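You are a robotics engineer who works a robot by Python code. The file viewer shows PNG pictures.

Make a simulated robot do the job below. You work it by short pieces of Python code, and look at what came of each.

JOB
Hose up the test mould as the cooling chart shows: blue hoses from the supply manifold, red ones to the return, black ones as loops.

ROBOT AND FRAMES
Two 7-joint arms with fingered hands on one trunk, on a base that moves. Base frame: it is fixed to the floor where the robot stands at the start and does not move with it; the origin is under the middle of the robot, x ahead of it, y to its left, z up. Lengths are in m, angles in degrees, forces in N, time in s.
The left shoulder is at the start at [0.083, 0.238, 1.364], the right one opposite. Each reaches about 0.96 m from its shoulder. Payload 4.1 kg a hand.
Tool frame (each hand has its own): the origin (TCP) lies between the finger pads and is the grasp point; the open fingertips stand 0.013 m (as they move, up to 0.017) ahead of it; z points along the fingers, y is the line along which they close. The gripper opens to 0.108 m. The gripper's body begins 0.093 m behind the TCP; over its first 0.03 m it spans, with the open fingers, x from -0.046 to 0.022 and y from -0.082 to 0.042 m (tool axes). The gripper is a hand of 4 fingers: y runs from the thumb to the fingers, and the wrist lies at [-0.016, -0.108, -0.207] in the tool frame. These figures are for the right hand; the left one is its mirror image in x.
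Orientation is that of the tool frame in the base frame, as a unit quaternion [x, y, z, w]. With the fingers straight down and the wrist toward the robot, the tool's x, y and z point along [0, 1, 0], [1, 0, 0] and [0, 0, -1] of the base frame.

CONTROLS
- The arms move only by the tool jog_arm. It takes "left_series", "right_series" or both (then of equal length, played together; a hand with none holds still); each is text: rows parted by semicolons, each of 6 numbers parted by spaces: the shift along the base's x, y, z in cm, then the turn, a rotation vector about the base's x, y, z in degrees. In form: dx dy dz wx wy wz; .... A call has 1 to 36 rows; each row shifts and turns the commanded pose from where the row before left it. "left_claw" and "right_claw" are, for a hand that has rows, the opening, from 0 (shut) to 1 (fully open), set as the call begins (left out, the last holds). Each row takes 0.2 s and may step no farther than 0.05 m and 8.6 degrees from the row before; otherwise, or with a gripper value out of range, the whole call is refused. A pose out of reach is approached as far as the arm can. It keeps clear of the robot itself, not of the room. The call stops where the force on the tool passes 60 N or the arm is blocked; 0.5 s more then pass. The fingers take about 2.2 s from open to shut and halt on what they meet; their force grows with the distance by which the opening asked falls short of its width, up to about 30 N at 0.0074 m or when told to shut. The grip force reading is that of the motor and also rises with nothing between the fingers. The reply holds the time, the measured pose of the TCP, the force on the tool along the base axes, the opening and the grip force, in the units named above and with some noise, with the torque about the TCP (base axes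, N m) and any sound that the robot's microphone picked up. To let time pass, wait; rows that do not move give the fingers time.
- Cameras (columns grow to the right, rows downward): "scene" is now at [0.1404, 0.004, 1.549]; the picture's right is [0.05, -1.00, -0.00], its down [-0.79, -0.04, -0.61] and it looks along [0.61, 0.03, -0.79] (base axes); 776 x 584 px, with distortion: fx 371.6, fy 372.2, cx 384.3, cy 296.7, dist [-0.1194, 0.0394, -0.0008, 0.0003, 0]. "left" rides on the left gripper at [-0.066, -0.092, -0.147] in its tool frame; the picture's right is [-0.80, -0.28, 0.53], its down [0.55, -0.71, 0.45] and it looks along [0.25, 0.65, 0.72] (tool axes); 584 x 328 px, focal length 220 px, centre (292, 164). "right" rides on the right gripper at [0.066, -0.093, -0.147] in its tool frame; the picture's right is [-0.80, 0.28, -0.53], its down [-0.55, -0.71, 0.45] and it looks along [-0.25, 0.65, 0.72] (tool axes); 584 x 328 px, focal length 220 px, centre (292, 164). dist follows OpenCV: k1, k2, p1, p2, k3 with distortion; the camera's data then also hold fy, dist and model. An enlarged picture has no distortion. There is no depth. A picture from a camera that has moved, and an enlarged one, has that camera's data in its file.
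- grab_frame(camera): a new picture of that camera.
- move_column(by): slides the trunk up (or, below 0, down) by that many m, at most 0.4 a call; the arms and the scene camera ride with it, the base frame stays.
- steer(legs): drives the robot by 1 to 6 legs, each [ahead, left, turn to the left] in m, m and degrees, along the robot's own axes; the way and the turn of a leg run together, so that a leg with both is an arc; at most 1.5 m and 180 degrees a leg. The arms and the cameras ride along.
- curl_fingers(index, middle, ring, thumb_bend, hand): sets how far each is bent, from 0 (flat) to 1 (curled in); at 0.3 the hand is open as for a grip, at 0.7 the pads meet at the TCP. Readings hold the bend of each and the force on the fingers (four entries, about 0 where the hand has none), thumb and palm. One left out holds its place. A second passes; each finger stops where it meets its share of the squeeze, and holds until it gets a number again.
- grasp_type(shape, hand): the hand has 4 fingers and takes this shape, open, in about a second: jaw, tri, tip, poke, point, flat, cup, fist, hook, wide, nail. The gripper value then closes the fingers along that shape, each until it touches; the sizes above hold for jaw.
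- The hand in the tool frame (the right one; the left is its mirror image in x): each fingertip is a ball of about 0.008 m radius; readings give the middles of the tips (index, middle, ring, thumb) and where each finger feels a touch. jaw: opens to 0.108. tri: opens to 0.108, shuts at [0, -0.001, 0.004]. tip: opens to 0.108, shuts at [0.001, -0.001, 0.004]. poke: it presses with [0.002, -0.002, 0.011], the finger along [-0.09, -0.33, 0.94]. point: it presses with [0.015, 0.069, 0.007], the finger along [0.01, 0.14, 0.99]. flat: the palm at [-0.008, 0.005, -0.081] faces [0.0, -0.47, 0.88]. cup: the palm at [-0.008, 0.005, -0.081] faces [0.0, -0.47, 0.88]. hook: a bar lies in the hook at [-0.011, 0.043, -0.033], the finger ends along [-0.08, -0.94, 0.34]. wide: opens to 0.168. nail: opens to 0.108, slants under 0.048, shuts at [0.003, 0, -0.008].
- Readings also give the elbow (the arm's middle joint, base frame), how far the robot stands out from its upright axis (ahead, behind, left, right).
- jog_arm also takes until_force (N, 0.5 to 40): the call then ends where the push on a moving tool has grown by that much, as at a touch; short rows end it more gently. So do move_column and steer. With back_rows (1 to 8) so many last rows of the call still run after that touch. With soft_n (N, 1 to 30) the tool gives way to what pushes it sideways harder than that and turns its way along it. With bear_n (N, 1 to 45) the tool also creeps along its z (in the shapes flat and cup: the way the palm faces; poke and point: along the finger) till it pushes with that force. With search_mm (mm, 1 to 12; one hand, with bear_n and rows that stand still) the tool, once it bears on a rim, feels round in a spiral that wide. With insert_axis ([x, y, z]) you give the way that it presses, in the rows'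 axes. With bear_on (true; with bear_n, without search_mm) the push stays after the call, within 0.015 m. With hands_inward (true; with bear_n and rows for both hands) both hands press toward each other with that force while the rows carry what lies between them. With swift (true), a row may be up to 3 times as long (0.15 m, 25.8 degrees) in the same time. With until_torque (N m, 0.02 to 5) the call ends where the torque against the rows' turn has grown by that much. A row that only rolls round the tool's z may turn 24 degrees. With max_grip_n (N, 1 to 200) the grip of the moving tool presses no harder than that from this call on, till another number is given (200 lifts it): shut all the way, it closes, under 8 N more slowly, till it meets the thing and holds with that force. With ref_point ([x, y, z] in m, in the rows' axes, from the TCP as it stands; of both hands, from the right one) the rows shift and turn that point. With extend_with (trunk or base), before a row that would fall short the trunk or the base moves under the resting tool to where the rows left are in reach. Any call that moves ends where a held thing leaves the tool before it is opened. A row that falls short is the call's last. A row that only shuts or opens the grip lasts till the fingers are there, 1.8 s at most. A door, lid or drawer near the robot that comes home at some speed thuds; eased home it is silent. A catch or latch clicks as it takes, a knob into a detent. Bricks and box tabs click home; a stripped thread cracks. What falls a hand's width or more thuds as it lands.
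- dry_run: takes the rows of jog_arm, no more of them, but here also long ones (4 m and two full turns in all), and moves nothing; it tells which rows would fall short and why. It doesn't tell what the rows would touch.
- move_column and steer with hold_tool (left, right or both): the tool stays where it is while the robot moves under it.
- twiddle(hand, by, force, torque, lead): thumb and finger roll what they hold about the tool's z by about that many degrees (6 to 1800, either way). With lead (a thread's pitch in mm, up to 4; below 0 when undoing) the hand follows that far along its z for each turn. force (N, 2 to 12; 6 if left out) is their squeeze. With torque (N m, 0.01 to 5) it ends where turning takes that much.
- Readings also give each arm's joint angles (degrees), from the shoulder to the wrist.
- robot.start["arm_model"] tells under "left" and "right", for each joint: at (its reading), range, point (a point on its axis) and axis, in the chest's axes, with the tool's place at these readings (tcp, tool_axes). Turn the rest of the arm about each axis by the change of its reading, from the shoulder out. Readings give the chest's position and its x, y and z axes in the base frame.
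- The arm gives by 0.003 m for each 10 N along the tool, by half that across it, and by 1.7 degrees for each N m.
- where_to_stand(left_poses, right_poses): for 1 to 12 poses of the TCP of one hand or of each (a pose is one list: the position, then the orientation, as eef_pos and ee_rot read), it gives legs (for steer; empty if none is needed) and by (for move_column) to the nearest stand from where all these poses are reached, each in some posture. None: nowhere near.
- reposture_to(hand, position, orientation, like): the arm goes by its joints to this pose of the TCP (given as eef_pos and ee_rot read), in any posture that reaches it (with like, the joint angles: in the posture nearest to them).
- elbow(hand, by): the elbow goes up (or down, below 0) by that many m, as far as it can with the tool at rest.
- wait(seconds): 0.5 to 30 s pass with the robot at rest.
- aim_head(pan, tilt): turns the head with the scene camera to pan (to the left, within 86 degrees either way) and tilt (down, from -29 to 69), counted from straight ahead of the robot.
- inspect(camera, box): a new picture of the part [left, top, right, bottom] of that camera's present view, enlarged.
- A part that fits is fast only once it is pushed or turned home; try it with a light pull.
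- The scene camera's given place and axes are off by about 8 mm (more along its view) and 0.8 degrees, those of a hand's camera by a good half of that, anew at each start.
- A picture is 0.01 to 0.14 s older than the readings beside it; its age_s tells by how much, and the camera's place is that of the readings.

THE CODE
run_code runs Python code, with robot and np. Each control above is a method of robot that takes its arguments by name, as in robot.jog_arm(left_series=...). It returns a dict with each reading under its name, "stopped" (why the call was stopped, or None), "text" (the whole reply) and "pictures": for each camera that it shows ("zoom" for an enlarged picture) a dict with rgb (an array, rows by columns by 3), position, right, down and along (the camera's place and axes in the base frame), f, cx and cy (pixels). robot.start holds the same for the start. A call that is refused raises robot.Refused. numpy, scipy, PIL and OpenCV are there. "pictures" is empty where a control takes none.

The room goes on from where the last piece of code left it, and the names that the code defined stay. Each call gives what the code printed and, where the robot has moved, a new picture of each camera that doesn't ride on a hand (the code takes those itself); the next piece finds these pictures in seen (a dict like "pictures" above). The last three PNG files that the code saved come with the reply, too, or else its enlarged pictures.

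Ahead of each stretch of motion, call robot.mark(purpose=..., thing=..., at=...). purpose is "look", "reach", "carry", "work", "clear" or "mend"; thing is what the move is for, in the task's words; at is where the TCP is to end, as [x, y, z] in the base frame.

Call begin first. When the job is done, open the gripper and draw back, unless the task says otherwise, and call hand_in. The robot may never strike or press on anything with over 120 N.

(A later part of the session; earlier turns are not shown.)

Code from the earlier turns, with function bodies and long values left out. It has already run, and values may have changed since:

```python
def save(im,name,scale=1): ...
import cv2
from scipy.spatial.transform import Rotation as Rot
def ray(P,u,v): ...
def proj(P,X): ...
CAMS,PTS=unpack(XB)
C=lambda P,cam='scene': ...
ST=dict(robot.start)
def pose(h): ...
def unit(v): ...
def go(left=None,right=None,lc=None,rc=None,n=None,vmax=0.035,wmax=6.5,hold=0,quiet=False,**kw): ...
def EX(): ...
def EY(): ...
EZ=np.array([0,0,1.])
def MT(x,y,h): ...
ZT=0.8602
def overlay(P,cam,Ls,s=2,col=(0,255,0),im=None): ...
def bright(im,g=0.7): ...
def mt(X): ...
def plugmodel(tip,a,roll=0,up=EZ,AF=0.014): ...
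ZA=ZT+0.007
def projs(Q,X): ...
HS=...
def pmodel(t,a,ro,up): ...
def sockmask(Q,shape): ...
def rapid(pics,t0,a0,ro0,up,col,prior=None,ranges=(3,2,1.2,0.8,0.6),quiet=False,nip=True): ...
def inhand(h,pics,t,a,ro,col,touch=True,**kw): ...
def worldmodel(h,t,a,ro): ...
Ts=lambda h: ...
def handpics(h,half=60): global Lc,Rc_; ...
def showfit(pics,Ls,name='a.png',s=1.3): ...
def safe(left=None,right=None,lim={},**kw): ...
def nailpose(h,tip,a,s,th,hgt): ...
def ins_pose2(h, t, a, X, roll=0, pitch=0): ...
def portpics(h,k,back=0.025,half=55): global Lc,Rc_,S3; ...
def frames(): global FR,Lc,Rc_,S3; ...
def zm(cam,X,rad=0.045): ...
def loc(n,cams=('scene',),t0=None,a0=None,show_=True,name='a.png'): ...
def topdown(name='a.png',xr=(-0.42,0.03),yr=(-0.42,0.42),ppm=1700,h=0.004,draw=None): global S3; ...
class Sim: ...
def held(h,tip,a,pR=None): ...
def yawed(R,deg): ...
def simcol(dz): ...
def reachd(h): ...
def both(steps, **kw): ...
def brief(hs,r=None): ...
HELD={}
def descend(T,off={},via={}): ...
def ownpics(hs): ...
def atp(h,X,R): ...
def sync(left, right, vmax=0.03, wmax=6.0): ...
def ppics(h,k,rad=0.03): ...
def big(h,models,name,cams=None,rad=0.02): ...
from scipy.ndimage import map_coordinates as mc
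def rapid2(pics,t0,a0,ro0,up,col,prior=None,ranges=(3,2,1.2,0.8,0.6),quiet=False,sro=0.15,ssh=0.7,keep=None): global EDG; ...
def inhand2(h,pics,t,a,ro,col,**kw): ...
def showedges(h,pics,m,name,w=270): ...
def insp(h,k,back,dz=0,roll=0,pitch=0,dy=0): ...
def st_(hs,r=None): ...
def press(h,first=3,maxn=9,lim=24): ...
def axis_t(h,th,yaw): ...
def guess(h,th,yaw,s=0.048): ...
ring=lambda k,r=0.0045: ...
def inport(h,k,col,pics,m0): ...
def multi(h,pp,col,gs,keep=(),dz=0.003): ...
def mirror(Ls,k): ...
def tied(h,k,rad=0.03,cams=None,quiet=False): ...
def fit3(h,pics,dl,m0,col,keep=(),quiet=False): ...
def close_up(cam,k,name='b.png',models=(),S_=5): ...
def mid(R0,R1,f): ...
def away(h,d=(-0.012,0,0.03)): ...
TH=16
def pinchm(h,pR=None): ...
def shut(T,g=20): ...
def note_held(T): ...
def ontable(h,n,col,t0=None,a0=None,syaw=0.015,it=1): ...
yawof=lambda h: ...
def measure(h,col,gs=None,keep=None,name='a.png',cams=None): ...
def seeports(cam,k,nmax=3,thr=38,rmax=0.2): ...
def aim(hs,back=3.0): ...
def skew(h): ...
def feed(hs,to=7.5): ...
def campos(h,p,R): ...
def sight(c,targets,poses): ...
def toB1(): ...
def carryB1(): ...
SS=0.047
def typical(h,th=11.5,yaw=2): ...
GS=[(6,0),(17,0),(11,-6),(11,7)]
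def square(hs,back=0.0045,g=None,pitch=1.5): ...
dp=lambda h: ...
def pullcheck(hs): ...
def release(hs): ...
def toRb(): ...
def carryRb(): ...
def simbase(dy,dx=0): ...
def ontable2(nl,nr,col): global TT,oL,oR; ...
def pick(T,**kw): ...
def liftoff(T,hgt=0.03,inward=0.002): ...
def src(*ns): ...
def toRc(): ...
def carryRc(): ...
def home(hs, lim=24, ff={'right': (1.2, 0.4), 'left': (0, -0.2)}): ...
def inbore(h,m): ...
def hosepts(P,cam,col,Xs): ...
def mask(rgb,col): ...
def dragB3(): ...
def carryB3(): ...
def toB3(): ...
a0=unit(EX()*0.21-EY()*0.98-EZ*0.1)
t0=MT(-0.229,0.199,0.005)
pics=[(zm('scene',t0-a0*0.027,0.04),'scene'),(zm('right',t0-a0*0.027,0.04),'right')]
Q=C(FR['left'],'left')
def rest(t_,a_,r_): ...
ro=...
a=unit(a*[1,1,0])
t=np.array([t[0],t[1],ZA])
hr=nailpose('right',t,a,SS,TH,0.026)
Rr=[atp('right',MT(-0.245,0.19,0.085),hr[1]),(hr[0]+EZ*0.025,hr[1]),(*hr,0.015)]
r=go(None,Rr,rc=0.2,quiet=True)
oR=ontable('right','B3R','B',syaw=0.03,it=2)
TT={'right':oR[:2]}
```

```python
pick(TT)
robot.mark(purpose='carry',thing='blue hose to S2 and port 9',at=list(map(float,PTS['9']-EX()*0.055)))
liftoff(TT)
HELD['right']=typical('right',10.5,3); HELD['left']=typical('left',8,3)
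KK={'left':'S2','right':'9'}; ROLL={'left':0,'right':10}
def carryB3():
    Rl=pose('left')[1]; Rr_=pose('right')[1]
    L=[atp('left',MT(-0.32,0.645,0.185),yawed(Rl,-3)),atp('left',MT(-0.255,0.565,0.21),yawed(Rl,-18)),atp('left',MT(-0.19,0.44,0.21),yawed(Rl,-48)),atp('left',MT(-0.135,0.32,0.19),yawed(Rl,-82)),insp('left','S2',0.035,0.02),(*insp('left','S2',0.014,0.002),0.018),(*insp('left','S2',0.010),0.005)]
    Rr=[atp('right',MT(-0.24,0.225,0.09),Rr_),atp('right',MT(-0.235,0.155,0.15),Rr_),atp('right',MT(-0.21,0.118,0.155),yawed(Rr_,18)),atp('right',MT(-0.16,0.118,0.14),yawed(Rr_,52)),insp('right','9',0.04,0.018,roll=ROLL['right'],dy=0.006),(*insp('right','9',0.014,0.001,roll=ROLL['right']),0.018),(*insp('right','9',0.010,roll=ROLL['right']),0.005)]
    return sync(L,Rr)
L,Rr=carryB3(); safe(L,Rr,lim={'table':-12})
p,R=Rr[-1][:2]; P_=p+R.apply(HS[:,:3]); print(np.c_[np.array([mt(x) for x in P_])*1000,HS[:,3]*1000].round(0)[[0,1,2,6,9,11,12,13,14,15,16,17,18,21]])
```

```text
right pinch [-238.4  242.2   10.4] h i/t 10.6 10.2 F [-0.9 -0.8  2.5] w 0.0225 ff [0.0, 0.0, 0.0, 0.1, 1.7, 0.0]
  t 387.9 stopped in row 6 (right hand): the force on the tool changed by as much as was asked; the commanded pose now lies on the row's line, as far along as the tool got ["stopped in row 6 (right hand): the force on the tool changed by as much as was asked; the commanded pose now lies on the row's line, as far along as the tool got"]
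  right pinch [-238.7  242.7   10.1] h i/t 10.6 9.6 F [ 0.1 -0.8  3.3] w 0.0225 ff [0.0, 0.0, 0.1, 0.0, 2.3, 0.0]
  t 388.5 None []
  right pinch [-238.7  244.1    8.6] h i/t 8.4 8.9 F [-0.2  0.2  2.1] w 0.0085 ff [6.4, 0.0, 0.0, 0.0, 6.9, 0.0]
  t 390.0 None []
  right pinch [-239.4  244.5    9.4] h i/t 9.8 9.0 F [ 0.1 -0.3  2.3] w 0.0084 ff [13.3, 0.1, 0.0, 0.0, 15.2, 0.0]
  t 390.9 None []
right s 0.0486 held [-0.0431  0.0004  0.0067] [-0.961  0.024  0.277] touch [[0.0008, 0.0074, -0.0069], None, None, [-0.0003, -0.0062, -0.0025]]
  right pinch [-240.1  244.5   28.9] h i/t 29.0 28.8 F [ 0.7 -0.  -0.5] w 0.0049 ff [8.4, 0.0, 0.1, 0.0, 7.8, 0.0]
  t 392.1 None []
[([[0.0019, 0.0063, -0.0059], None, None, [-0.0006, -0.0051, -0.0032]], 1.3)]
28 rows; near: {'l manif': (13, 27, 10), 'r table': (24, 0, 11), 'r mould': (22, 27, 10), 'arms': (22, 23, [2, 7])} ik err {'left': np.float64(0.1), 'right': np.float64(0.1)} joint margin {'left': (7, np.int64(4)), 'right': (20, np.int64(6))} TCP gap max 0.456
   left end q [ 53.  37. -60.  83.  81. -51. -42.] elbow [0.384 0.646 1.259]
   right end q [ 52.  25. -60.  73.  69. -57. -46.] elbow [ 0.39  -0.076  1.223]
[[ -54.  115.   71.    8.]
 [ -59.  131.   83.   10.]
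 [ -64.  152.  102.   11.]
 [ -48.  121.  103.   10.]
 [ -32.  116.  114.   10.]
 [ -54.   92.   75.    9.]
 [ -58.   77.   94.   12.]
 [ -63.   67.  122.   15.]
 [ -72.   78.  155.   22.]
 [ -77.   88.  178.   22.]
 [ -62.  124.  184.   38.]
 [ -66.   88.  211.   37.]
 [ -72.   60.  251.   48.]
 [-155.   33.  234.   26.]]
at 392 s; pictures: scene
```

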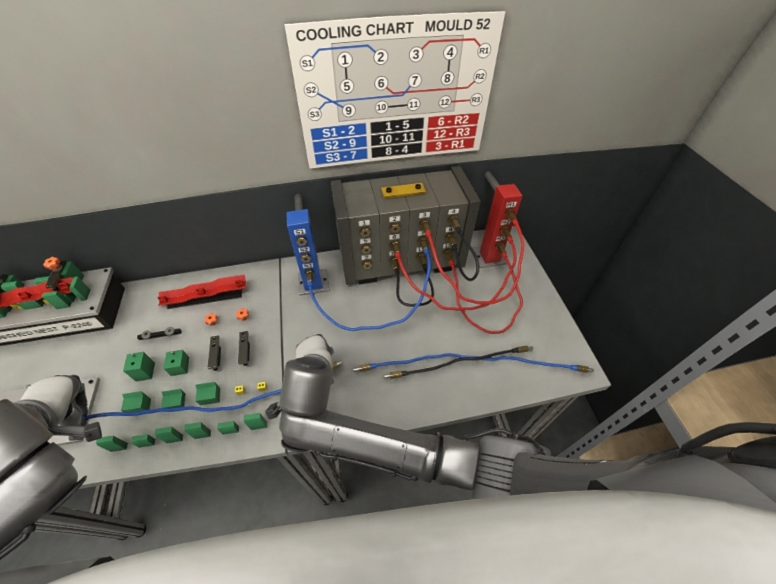

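```python
HELD['left']=typical('left',10.5,3)
L,Rr=carryB3(); safe(L,Rr,lim={'table':-12})
r=go(L,Rr,lc=0,rc=0,quiet=True,max_grip_n=12); st_(['left','right'],r); print([round(float(skew(h)),1) for h in ('left','right')],ST['left_elbow'],ST['right_elbow'],ST['chest position'])
print(GS)
mL=measure('left','B',gs=GS,name='a.png'); mR=measure('right','B',gs=GS,name='b.png')
```

```text
28 rows; near: {'l manif': (17, 27, 10), 'r table': (24, 0, 11), 'r mould': (22, 27, 10), 'arms': (22, 23, [2, 7])} ik err {'left': np.float64(0.1), 'right': np.float64(0.1)} joint margin {'left': (7, np.int64(4)), 'right': (20, np.int64(6))} TCP gap max 0.456
   left end q [ 53.  37. -61.  85.  78. -49. -40.] elbow [0.38  0.651 1.256]
   right end q [ 52.  25. -60.  73.  69. -57. -46.] elbow [ 0.39  -0.076  1.223]
  left tip [-11.1  -0.9  -0.4] F [-0.7 -1.1  0.2] T [-0.01, -0.02, 0.03] w 0.0023 ff [5.5, 0.0, 0.0, 0.1, 5.5, 0.0]
  right tip [-10.2  -0.4  -1.5] F [0.2 0.1 0.1] T [0.0, -0.03, 0.04] w 0.0034 ff [6.0, 0.2, 0.1, 0.1, 6.3, 0.1]
  t 398.3  []
[0.9, 0.2] [0.3755, 0.651, 1.2519] [0.3928, -0.0851, 1.2287] [-0.0016, 0.2489, 1.4194]
[(6, 0), (17, 0), (11, -6), (11, 7)]
  tie left []
  tie right [('S1', [-0.4, 0.1, -1.5], 82), ('5', [-1.1, 0.6, -1.5], 85)]
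  tie scene []
  edges [('left', 2, 18, 0), ('right', 73, 14, 12), ('scene', 45, 11, 0)] moved [ 0.1  0.  -0.1 -0.  -0.  -0.1] shifts [ 0.2  0.1 -0.2 -0.   0.1 -0.2] sd mm [0.4 0.3 0.4] deg [0.4 0.3]
  left tip [0.0443 0.0027 0.006 ] theta 11.6 yaw 4.0 roll 83.1
tip rel port (mm) [-10.1  -1.1  -2.3] axis yaw,pitch [-0.8 -1.1]
  tie right [('5', [-1.1, 0.6, -1.5], 84), ('S1', [-0.4, 0.1, -1.5], 77)]
  tie left []
  tie scene []
  edges [('right', 3, 16, 0), ('left', 4, 11, 22), ('scene', 43, 19, 0)] moved [-0.  0. -0. -0. -0. -0.] shifts [ 0.   0.2  0.4 -0.2 -0.2 -0.3] sd mm [0.4 0.3 0.5] deg [0.2 0.5]
  right tip [-0.0422  0.0048  0.0054] theta 12.5 yaw 4.6 roll 89.7
tip rel port (mm) [-11.2   1.6  -3.6] axis yaw,pitch [ 1.2 -2.5]
at 398 s; pictures: scene, a.png, b.png
```

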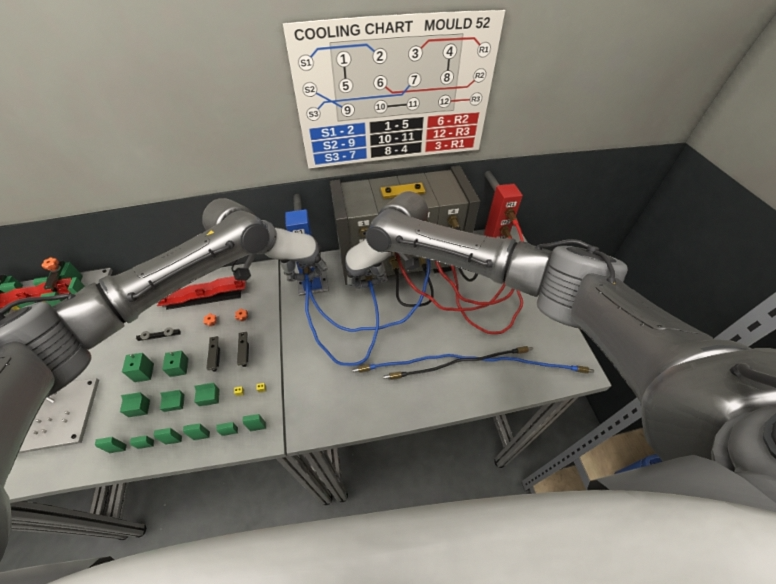

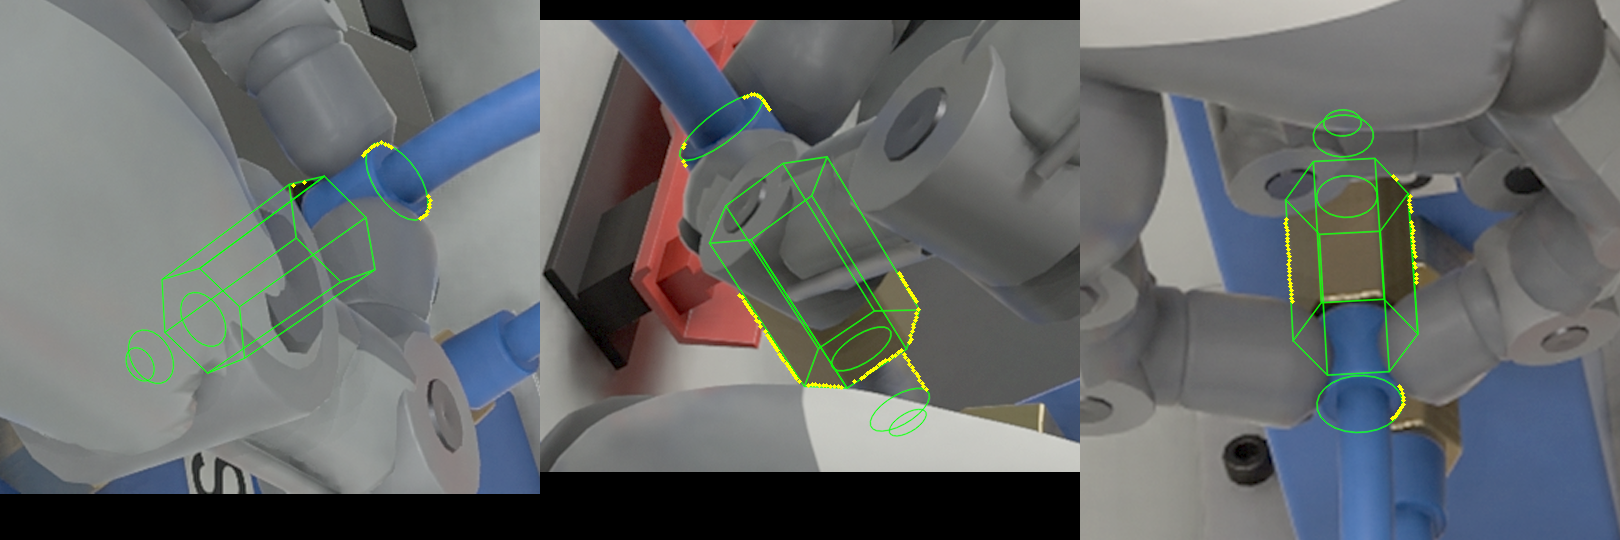

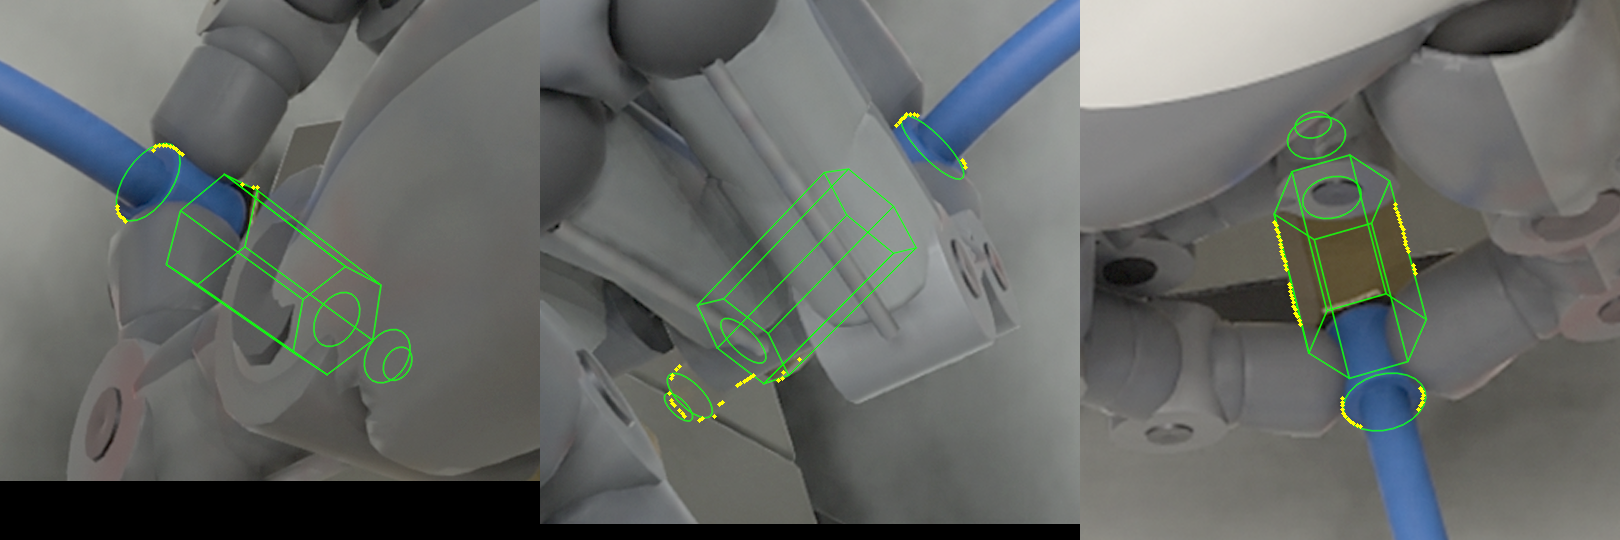

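```python
HELD['left']=mL; HELD['right']=mR
robot.mark(purpose='work',thing='blue hose plug into S2',at=list(map(float,pose('left')[0]+EX()*0.025)))
square(['left'],back=0.005,pitch=0.5)
mL=measure('left','B',name='a.png')
```

```text
left tip [-2.5 -0.4 -0.1] F [0.  0.8 0.1] T [-0.01, -0.02, 0.0] w 0.0023 ff [5.5, 0.1, 0.0, 0.1, 5.5, 0.1]
  t 399.3  []
  skew [0.9]
  tie left [('9', [1.0, 0.1, 0.6], 39)]
  tie right [('5', [-1.1, 0.6, -1.6], 77)]
  tie scene []
  edges [('left', 3, 18, 0), ('right', 43, 13, 9), ('scene', 37, 10, 0)] moved [-1.2  0.  -0.1 -0.2  0.   0.2] shifts [-0.6  0.3 -0.7 -0.5  0.3 -0.1] sd mm [0.4 0.3 0.3] deg [0.4 0.3]
  left tip [0.0431 0.0023 0.0059] theta 11.6 yaw 3.6 roll 84.2
tip rel port (mm) [-3.7 -0.  -0.3] axis yaw,pitch [0.2 0.4]
at 399 s; pictures: scene, a.png
```

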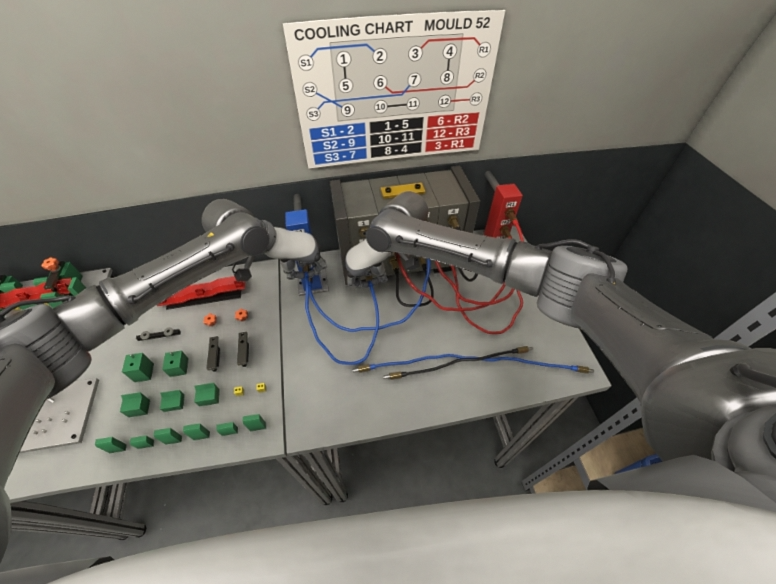

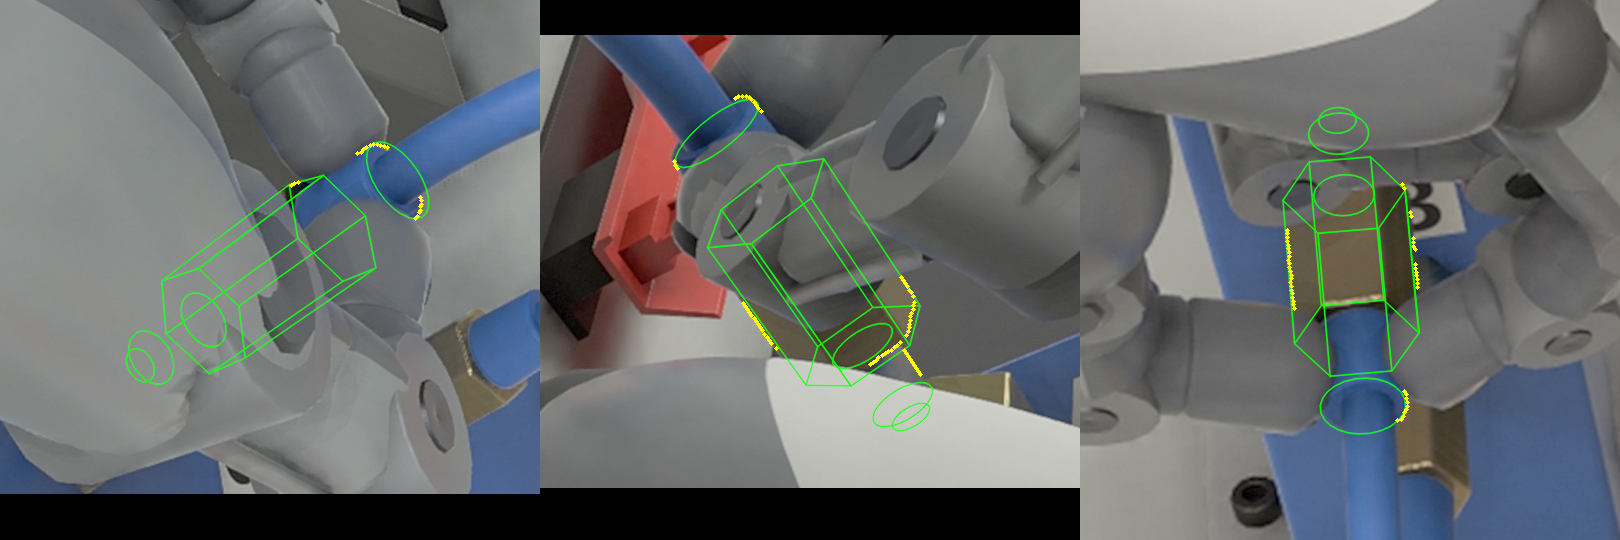

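```python
HELD['left']=mL
ok=feed(['left'],to=6.0); print(ok)
mL=measure('left','B',keep=(),name='a.png')
```

```text
left tip [4.6 0.4 1. ] F [-3.   1.1 -0.7] T [-0.01, 0.0, 0.03] w 0.0032 ff [6.8, 0.0, 0.0, 0.1, 8.3, 0.0]
  t 400.8  []
  skew [np.float64(0.9)]
{'left': np.True_}
  tie left []
  tie right [('5', [-1.1, 0.5, -1.6], 89)]
  tie scene []
  edges [('left', 5, 19, 0), ('right', 20, 13, 0), ('scene', 27, 14, 0)] moved [-0.4  0.6 -0.1  0.3  0.7  0.1] shifts [-0.4  0.4 -0.5 -0.6  0.4 -0.1] sd mm [0.4 0.3 0.3] deg [0.4 0.4]
  left tip [0.0425 0.002  0.0068] theta 12.9 yaw 4.1 roll 84.7
tip rel port (mm) [4.2 0.7 0. ] axis yaw,pitch [-0.3 -0.8]
at 401 s; pictures: scene, a.png
```

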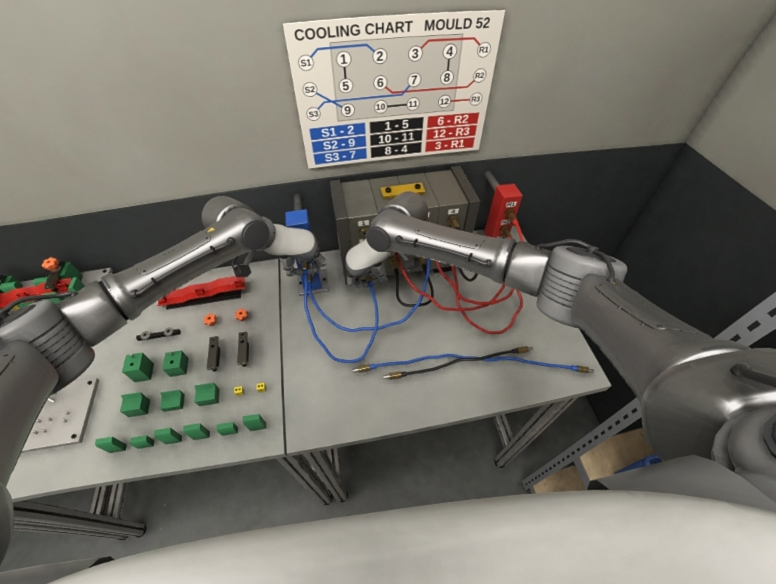

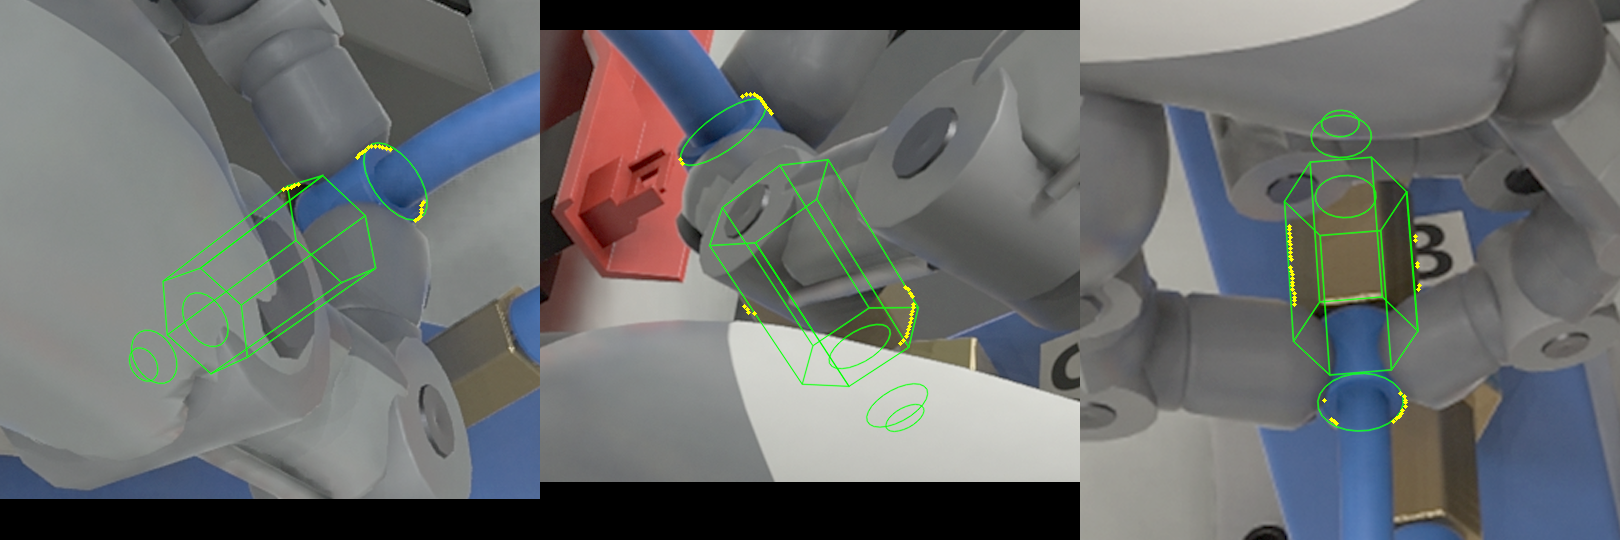

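```python
inbore('left',mL)
n=home(['left'],ff={'left':(0,0)}); print('snaps',n)
if n>=1:
    ok=pullcheck(['left']); print(ok)
    if ok['left']: release(['left'])
frames(); topdown('a.png')
pR=insp('right','9',0.005,roll=10); Rl=pose('left')[1]
def incam(h,p,R,X):
    s=1 if h=='right' else -1; c=campos(h,p,R); d=R.inv().apply(X-c)
    r_=np.array([-0.80,0.28*s,-0.53*s]); dn=np.array([-0.55*s,-0.71,0.45]); al=np.array([-0.25*s,0.65,0.72])
    return (np.array([292+220*(d@r_)/(d@al),164+220*(d@dn)/(d@al)])).round(0)
for (x,y,hh,yw) in [(-0.07,0.27,0.165,0),(-0.09,0.30,0.15,0),(-0.10,0.31,0.12,0),(-0.09,0.32,0.10,10),(-0.12,0.30,0.12,15),(-0.14,0.30,0.12,30),(-0.17,0.28,0.11,45),(-0.11,0.33,0.09,0)]:
    p,R=atp('left',MT(x,y,hh),yawed(Rl,yw)); c=campos('left',p,R)
    T_=[PTS['9'],PTS['9']-EX()*0.012,PTS['9']-EX()*0.025]
    print((x,y,hh,yw),mt(c).round(3),'right hand',sight(c,T_,{'right':pR}),'own',sight(c,T_,{'left':(p,R)}),incam('left',p,R,PTS['9']))
```

```text
left tail off [4.2 0.2 0.6]
  left tip [ 8.8  0.3 -0.5] F [-11.5   3.   -2.3] T [-0.03, 0.0, 0.08] w 0.0025 ff [26.6, 0.1, 0.0, 0.1, 33.4, 0.0]
  t 402.9  []
  left tip [10.3  1.  -0.7] F [-15.7   1.9  -2.3] T [-0.04, -0.01, 0.09] w 0.0025 ff [27.2, 0.0, 0.0, 0.1, 36.5, 0.0]
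  t 403.6  []
  left tip [14.8  0.6  0.2] F [-12.4   5.2  -3.3] T [-0.04, -0.02, 0.16] w 0.0023 ff [26.1, 0.1, 0.3, 0.0, 38.1, 0.1]
  t 404.3  ['heard: snap']
snaps 1
  left tip [14.2  1.4 -0.1] F [ 5.7  0.5 -2.9] T [-0.01, 0.01, 0.01] w 0.0016 ff [26.5, 0.0, 0.1, 0.0, 30.3, 0.0]
  t 405.4  []
{'left': True}
  left tip [13.1 -0.6  1.9] F [-0.1  0.   0.9] T [0.02, 0.0, 0.0] w 0.0226 ff [0.1, 0.0, 0.1, 0.0, 0.1, 0.0]
  t 406.6  []
(-0.07, 0.27, 0.165, 0) [-0.168  0.358  0.287] right hand [-3, -3, -5] own [1, 5, 10] [273. 151.]
(-0.09, 0.3, 0.15, 0) [-0.188  0.388  0.272] right hand [2, -7, -5] own [-5, -2, 3] [257. 142.]
(-0.1, 0.31, 0.12, 0) [-0.198  0.398  0.242] right hand [1, -6, -5] own [-6, -9, -4] [238. 135.]
(-0.09, 0.32, 0.1, 10) [-0.202  0.389  0.222] right hand [1, -4, -7] own [4, 8, 13] [244. 101.]
(-0.12, 0.3, 0.12, 15) [-0.237  0.359  0.242] right hand [-8, -5, -4] own [3, 6, 11] [250. 116.]
(-0.14, 0.3, 0.12, 30) [-0.269  0.327  0.242] right hand [-6, -2, 1] own [18, 22, 25] [263.  92.]
(-0.17, 0.28, 0.11, 45) [-0.301  0.273  0.232] right hand [-1, -2, 2] own [27, 30, 33] [269.  74.]
(-0.11, 0.33, 0.09, 0) [-0.208  0.418  0.212] right hand [4, -1, -6] own [-6, -9, -9] [219. 124.]
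at 407 s; pictures: scene, a.png
```

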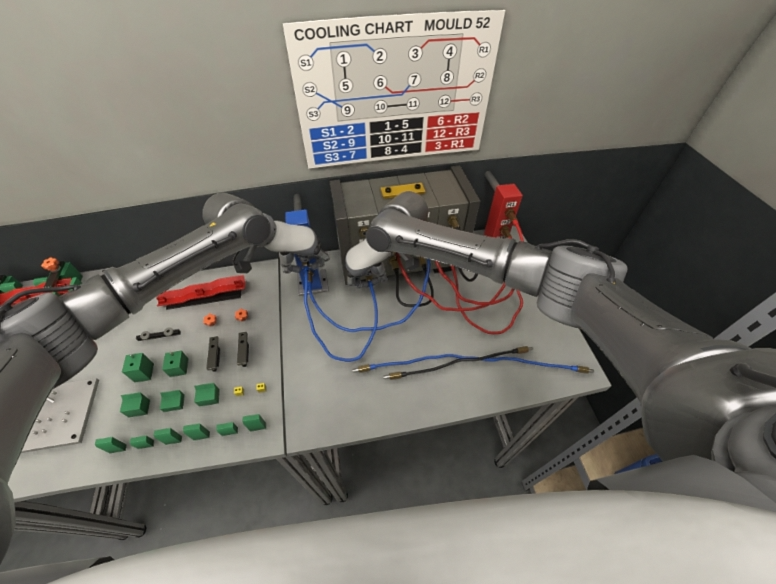

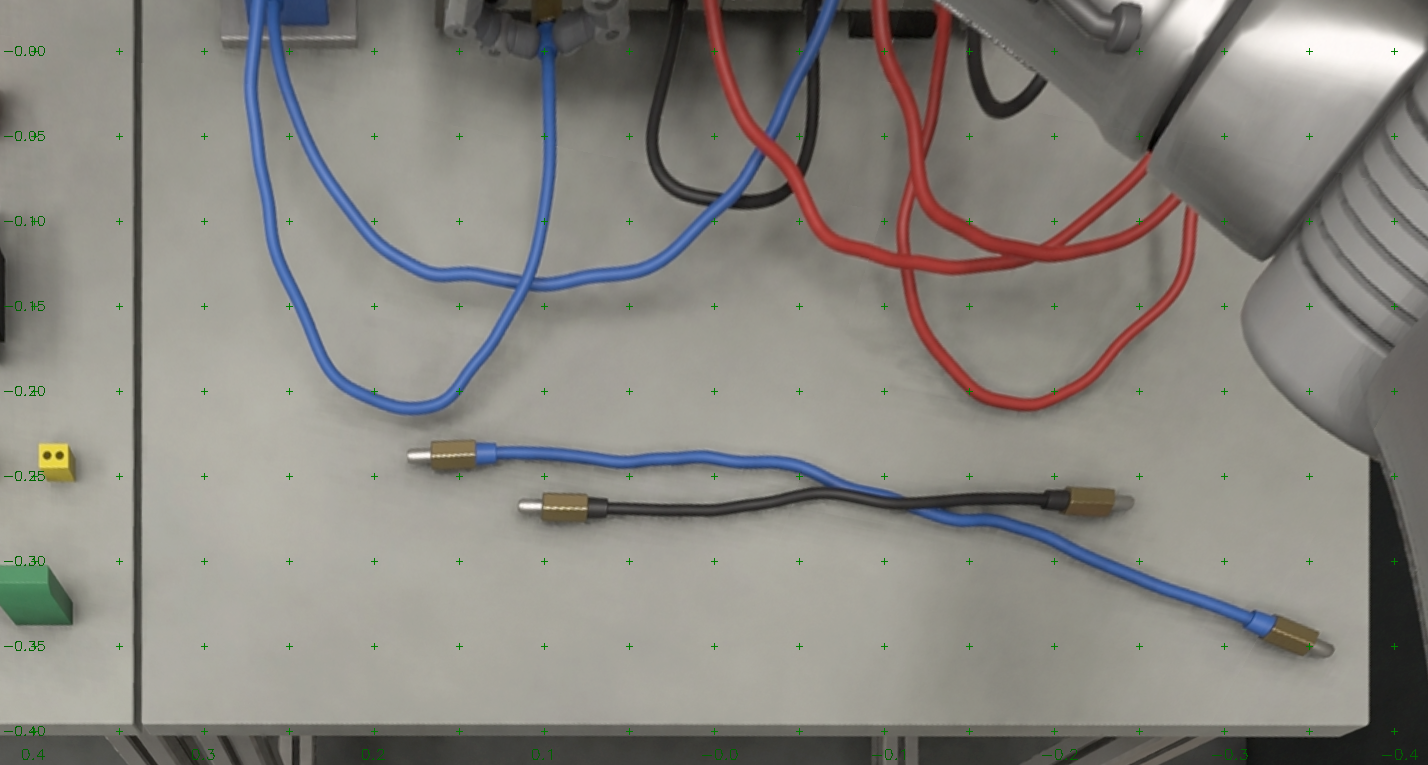

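```python
def rolled(R,deg,ax=None): return Rot.from_rotvec((EX() if ax is None else ax)*np.radians(deg))*R
def handS(h,p,R): return p+R.apply(HS[:,:3]*([1,1,1] if h=='right' else [-1,1,1])),HS[:,3]
hoseB3=np.array([MT(*q) for q in [(-0.02,0.25,0.135),(-0.055,0.25,0.135),(-0.08,0.255,0.13),(-0.11,0.257,0.115),(-0.14,0.253,0.095),(-0.17,0.245,0.07),(-0.2,0.225,0.045),(-0.22,0.19,0.025),(-0.21,0.15,0.03),(-0.17,0.115,0.055),(-0.055,0.25,0.08),(-0.08,0.24,0.073),(-0.118,0.22,0.06)]])
res_=[]; T_=[PTS['9'],PTS['9']-EX()*0.008,PTS['9']-EX()*0.016,PTS['9']-EX()*0.026]
import itertools
for x,y,hh,yw,rl in itertools.product([-0.09,-0.13,-0.17,-0.21,-0.25,-0.29],[0.14,0.2,0.26,0.30,0.33],[0.05,0.08,0.11,0.14],[0,15,30,45,60,80],[0,-15,-30]):
    R=yawed(rolled(Rl,rl),yw); p,R=atp('left',MT(x,y,hh),R); P_,rad=handS('left',p,R)
    if (np.linalg.norm(P_[:,None]-hoseB3[None],axis=2)-rad[:,None]).min()<0.015: continue
    c=campos('left',p,R); u=incam('left',p,R,PTS['9'])
    if not(20<u[0]<560 and 20<u[1]<305): continue
    s1=sight(c,T_,{'right':pR}); s2=sight(c,T_,{'left':(p,R)})
    res_.append((min(min(s1),min(s2)-5),(x,y,hh,yw,rl),mt(c).round(2).tolist(),s1,min(s2),u.tolist()))
res_.sort(key=lambda r:-r[0])
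for rl in (0,-15,-30):
    for r_ in [q for q in res_ if q[1][4]==rl][:7]: print(r_)
```

```text
(10, (-0.17, 0.14, 0.11, 80, 0), [-0.27, 0.06, 0.23], [11, 11, 11, 10], 25, [278.0, 98.0])
(10, (-0.21, 0.14, 0.14, 80, 0), [-0.31, 0.06, 0.26], [11, 10, 10, 11], 29, [284.0, 98.0])
(10, (-0.25, 0.14, 0.14, 80, 0), [-0.35, 0.06, 0.26], [10, 10, 10, 10], 27, [277.0, 88.0])
(9, (-0.13, 0.14, 0.08, 80, 0), [-0.23, 0.06, 0.2], [11, 10, 10, 9], 20, [270.0, 100.0])
(9, (-0.17, 0.14, 0.08, 80, 0), [-0.27, 0.06, 0.2], [10, 10, 11, 9], 18, [261.0, 86.0])
(9, (-0.21, 0.14, 0.11, 80, 0), [-0.31, 0.06, 0.23], [11, 11, 11, 9], 23, [270.0, 87.0])
(9, (-0.25, 0.14, 0.11, 80, 0), [-0.35, 0.06, 0.23], [11, 11, 11, 9], 23, [263.0, 77.0])
(10, (-0.09, 0.14, 0.11, 80, -15), [-0.22, 0.06, 0.21], [10, 11, 11, 10], 30, [315.0, 144.0])
(10, (-0.17, 0.14, 0.14, 80, -15), [-0.3, 0.06, 0.24], [10, 10, 10, 10], 34, [315.0, 131.0])
(9, (-0.13, 0.14, 0.11, 80, -15), [-0.26, 0.06, 0.21], [11, 11, 11, 9], 31, [308.0, 130.0])
(9, (-0.13, 0.14, 0.14, 80, -15), [-0.26, 0.06, 0.24], [9, 10, 10, 11], 33, [323.0, 143.0])
(9, (-0.17, 0.14, 0.11, 80, -15), [-0.3, 0.06, 0.21], [11, 11, 11, 9], 31, [302.0, 119.0])
(9, (-0.21, 0.14, 0.14, 80, -15), [-0.34, 0.06, 0.24], [10, 10, 11, 9], 35, [309.0, 122.0])
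(9, (-0.25, 0.14, 0.14, 80, -15), [-0.38, 0.06, 0.24], [10, 10, 11, 9], 35, [304.0, 114.0])
(10, (-0.09, 0.14, 0.14, 80, -30), [-0.24, 0.07, 0.2], [11, 11, 11, 10], 34, [347.0, 177.0])
(9, (-0.13, 0.14, 0.14, 80, -30), [-0.28, 0.07, 0.2], [11, 11, 11, 9], 34, [341.0, 164.0])
(8, (-0.09, 0.14, 0.11, 80, -30), [-0.24, 0.07, 0.17], [10, 10, 10, 8], 31, [330.0, 160.0])
(8, (-0.17, 0.14, 0.14, 80, -30), [-0.32, 0.07, 0.2], [11, 11, 10, 8], 35, [336.0, 155.0])
(8, (-0.21, 0.14, 0.14, 80, -30), [-0.36, 0.07, 0.2], [11, 11, 10, 8], 35, [332.0, 147.0])
(8, (-0.25, 0.14, 0.14, 80, -30), [-0.4, 0.07, 0.2], [11, 10, 9, 8], 36, [329.0, 140.0])
(8, (-0.25, 0.2, 0.11, 80, -30), [-0.4, 0.13, 0.17], [8, 9, 9, 8], 47, [343.0, 106.0])
at 407 s; pictures: none, as the robot has not moved
```

```python
res_=[]
for x,y,hh,yw,rl in itertools.product([-0.05,-0.07,-0.09,-0.12,-0.15],[0.28,0.30,0.32,0.345],[0.06,0.08,0.10,0.12,0.14,0.165],[-10,0,8,16,25],[0,-10,-20,-30,-40]):
    R=yawed(rolled(Rl,rl),yw); p,R=atp('left',MT(x,y,hh),R); P_,rad=handS('left',p,R)
    if (np.linalg.norm(P_[:,None]-hoseB3[None],axis=2)-rad[:,None]).min()<0.012: continue
    c=campos('left',p,R); u=incam('left',p,R,PTS['9'])
    if not(20<u[0]<560 and 20<u[1]<305): continue
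    s1=sight(c,T_,{'right':pR}); s2=sight(c,T_,{'left':(p,R)})
    res_.append((min(min(s1),min(s2)-6),(x,y,hh,yw,rl),mt(c).round(2).tolist(),s1,min(s2),u.tolist()))
res_.sort(key=lambda r:-r[0])
for rl in (0,-10,-20,-30,-40):
    for r_ in [q for q in res_ if q[1][4]==rl][:4]: print(r_)
# for comparison: the view that worked for port 3
close_up('left','9','a.png')
```

```text
(2, (-0.05, 0.345, 0.06, 8, 0), [-0.16, 0.42, 0.18], [11, 7, 4, 2], 18, [235.0, 64.0])
(0, (-0.05, 0.345, 0.06, 0, 0), [-0.15, 0.43, 0.18], [14, 9, 6, 4], 6, [222.0, 83.0])
(0, (-0.05, 0.345, 0.08, 8, 0), [-0.16, 0.42, 0.2], [10, 5, 2, 0], 17, [246.0, 72.0])
(-1, (-0.05, 0.32, 0.06, 8, 0), [-0.16, 0.39, 0.18], [9, 5, 2, -1], 13, [235.0, 74.0])
(4, (-0.05, 0.345, 0.06, 8, -10), [-0.16, 0.44, 0.17], [14, 10, 7, 4], 19, [258.0, 81.0])
(4, (-0.05, 0.345, 0.08, 0, -10), [-0.15, 0.45, 0.19], [15, 10, 7, 4], 10, [255.0, 104.0])
(2, (-0.05, 0.32, 0.06, 8, -10), [-0.16, 0.41, 0.17], [12, 8, 6, 2], 15, [256.0, 89.0])
(2, (-0.05, 0.345, 0.06, 16, -10), [-0.17, 0.42, 0.17], [12, 8, 6, 2], 32, [272.0, 64.0])
(7, (-0.05, 0.345, 0.08, 0, -20), [-0.15, 0.47, 0.16], [18, 13, 10, 7], 15, [273.0, 119.0])
(6, (-0.05, 0.345, 0.06, 0, -20), [-0.15, 0.47, 0.14], [20, 15, 12, 7], 12, [265.0, 112.0])
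(5, (-0.05, 0.32, 0.06, 8, -20), [-0.16, 0.43, 0.14], [16, 12, 9, 5], 22, [275.0, 104.0])
(5, (-0.05, 0.32, 0.08, 0, -20), [-0.15, 0.44, 0.16], [16, 12, 8, 6], 11, [272.0, 126.0])
(8, (-0.05, 0.345, 0.1, 0, -30), [-0.15, 0.48, 0.16], [19, 14, 11, 8], 21, [298.0, 142.0])
(7, (-0.05, 0.32, 0.08, 0, -30), [-0.15, 0.46, 0.14], [19, 15, 12, 7], 14, [288.0, 140.0])
(7, (-0.05, 0.32, 0.1, 0, -30), [-0.15, 0.46, 0.16], [17, 13, 9, 7], 19, [296.0, 148.0])
(7, (-0.05, 0.345, 0.06, 0, -30), [-0.15, 0.48, 0.12], [23, 18, 15, 7], 15, [283.0, 127.0])
(8, (-0.05, 0.345, 0.06, 0, -40), [-0.15, 0.49, 0.1], [25, 21, 16, 8], 22, [299.0, 143.0])
(8, (-0.05, 0.345, 0.08, 0, -40), [-0.15, 0.49, 0.12], [23, 19, 16, 8], 22, [306.0, 151.0])
(8, (-0.05, 0.345, 0.1, 0, -40), [-0.15, 0.49, 0.14], [22, 17, 14, 8], 23, [313.0, 159.0])
(8, (-0.05, 0.345, 0.12, 0, -40), [-0.15, 0.49, 0.16], [20, 15, 11, 8], 26, [320.0, 166.0])
at 407 s; pictures: a.png
```

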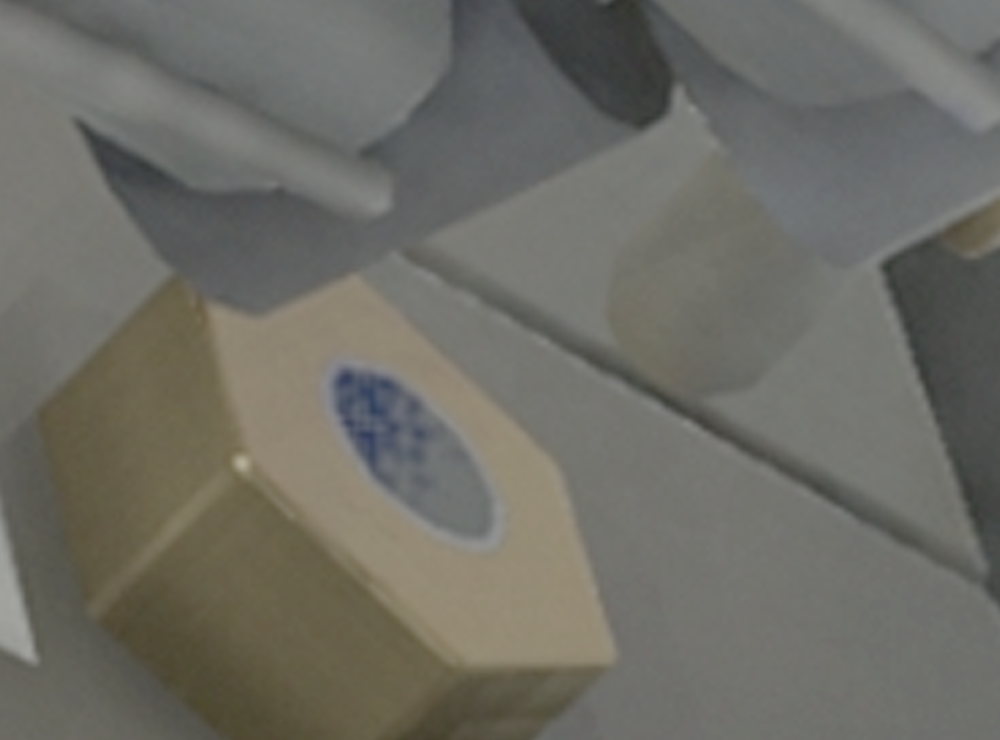

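```python
def ringtie(cam,k):
    z=zm(cam,PTS[k],0.02); Z=C(z,cam); ppm=Z['f']/((PTS[k]-Z['position'])@Z['along'])/1000
    rgb=cv2.GaussianBlur(z['rgb'].astype(np.float32),(0,0),0.8); Bm=np.clip((rgb[...,0]-rgb[...,2])/(rgb.sum(2)+9)*3,0.0,0.25)
    t=np.linspace(0,2*np.pi,48,endpoint=False); U=lambda r:projs(Z,np.array([PTS[k]+r*(np.cos(a)*EY()+np.sin(a)*EZ) for a in t]))
    ui=np.vstack([U(0.0046),U(0.004)]); uo=np.vstack([U(0.0058),U(0.0065)]); best=None
    for du in np.arange(-3.5*ppm,3.5*ppm,0.5):
        for dv in np.arange(-3.5*ppm,3.5*ppm,0.5):
            s=mc(Bm,[uo[:,1]+dv,uo[:,0]+du],order=1).mean()-mc(Bm,[ui[:,1]+dv,ui[:,0]+du],order=1).mean()
            if best is None or s>best[0]: best=(s,du,dv)
    u=proj(Z,PTS[k])+best[1:]; org,d=ray(Z,*u); v=PTS[k]-org; e=v-d*(v@d); return (k,e,d,best[0]*400)
_see=seeports; RT=set()
def seeports(cam,k,**kw):
    if (cam,k) in RT:
        s=ringtie(cam,k)
        if s[3]>35: return [s]
    return _see(cam,k,**kw)
RT={('left','9')}
mR=measure('right','B',gs=GS,name='b.png')
pp,dl=tied('right','9',quiet=True); P,c=pp[1]
Q=C(P,c); ppm=Q['f']/((PTS['9']-Q['position'])@Q['along'])/1000; s=20/ppm
im=overlay(P,c,ring('9',0.0052)+worldmodel('right',*mR),s); u=(proj(Q,PTS['9']-EX()*0.015)*s).astype(int); im=np.pad(im,((600,600),(600,600),(0,0))); save(bright(im[u[1]+200:u[1]+1000,u[0]:u[0]+1200],0.5),'a.png')
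```

```text
tie right [('5', [-1.1, 0.5, -1.6], 90)]
  tie left [('9', [-0.4, 0.0, -0.3], 94)]
  tie scene []
  edges [('right', 2, 15, 0), ('left', 7, 0, 29), ('scene', 42, 18, 0)] moved [-0.   0.   0.   0.   0.1  0. ] shifts [-0.1  0.1  0.  -0.1 -0.2 -0.1] sd mm [0.5 0.3 0.6] deg [0.3 1.2]
  right tip [-0.0428  0.0044  0.0058] theta 12.1 yaw 4.8 roll 91.3
tip rel port (mm) [-10.6   1.4  -3.1] axis yaw,pitch [ 1.2 -2.1]
at 407 s; pictures: b.png, a.png
```

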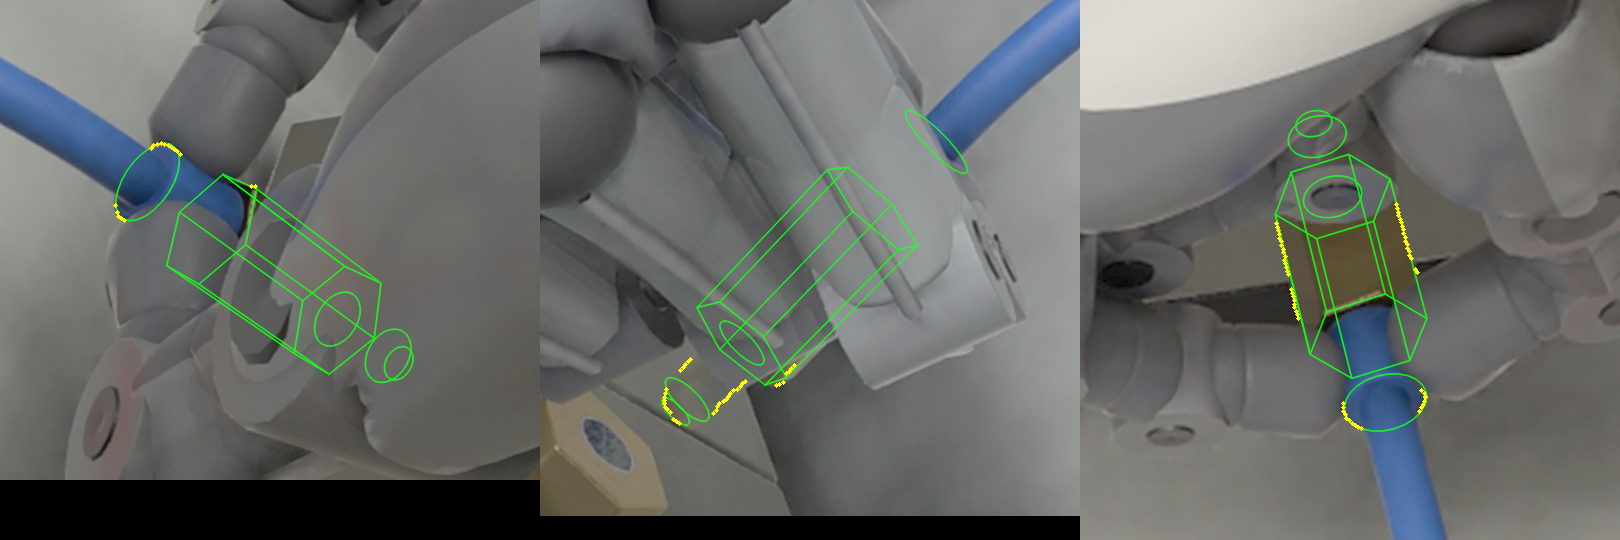

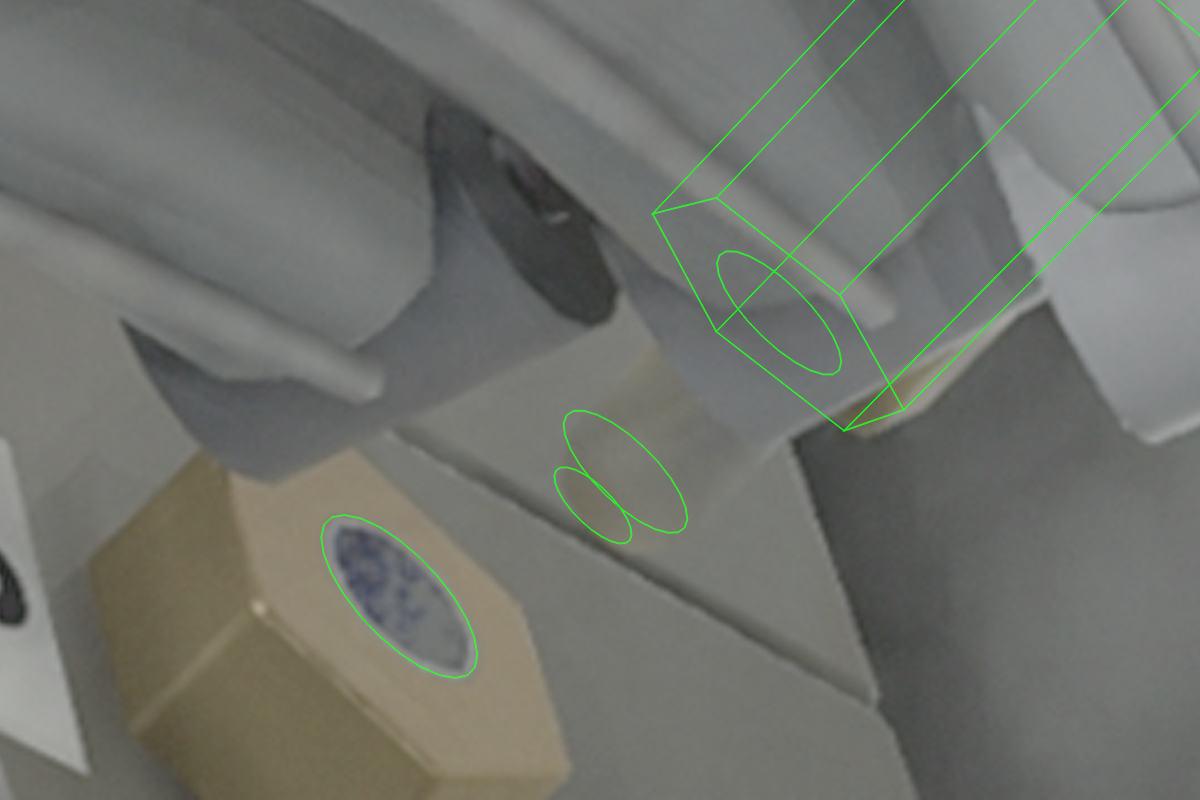

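```python
HELD['right']=mR
robot.mark(purpose='work',thing='blue hose plug into port 9',at=list(map(float,pose('right')[0]+EX()*0.025)))
square(['right'],back=0.005,pitch=0.8)
def sideview(h,m,name='a.png',ppm_=20):
    k=KK[h]; pp,dl=tied(h,k,quiet=True); P,c=pp[1]
    Q=C(P,c); ppm=Q['f']/((PTS[k]-Q['position'])@Q['along'])/1000; s=ppm_/ppm
    im=overlay(P,c,ring(k,0.0052)+worldmodel(h,*m),s); u=(proj(Q,PTS[k]-EX()*0.012)*s).astype(int); im=np.pad(im,((600,600),(600,600),(0,0))); save(bright(im[u[1]+200:u[1]+1000,u[0]:u[0]+1200],0.5),name)
mR=measure('right','B',name='b.png'); sideview('right',mR)
```

```text
right tip [-4.2 -0.4 -0.3] F [ 0.3 -0.7 -0.4] T [0.0, -0.03, -0.02] w 0.0034 ff [5.8, 0.1, 0.1, 0.1, 6.1, 0.0]
  t 408.0  []
  skew [0.2]
  tie right []
  tie left [('9', [-0.4, 0.1, -0.4], 95)]
  tie scene [('1', [0.2, 0.1, 0.2], 81)]
  edges [('right', 4, 14, 0), ('left', 7, 0, 5), ('scene', 41, 18, 0)] moved [ 0.6  0.6  0.3 -0.1  0.9 -0.2] shifts [ 0.3  0.1 -0.1  0.1  0.   0.4] sd mm [0.5 0.3 0.6] deg [0.3 1.4]
  right tip [-0.0437  0.0048  0.0045] theta 10.5 yaw 4.6 roll 90.0
tip rel port (mm) [-3.6  0.2  1.1] axis yaw,pitch [0.5 2.4]
at 408 s; pictures: scene, b.png, a.png
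```

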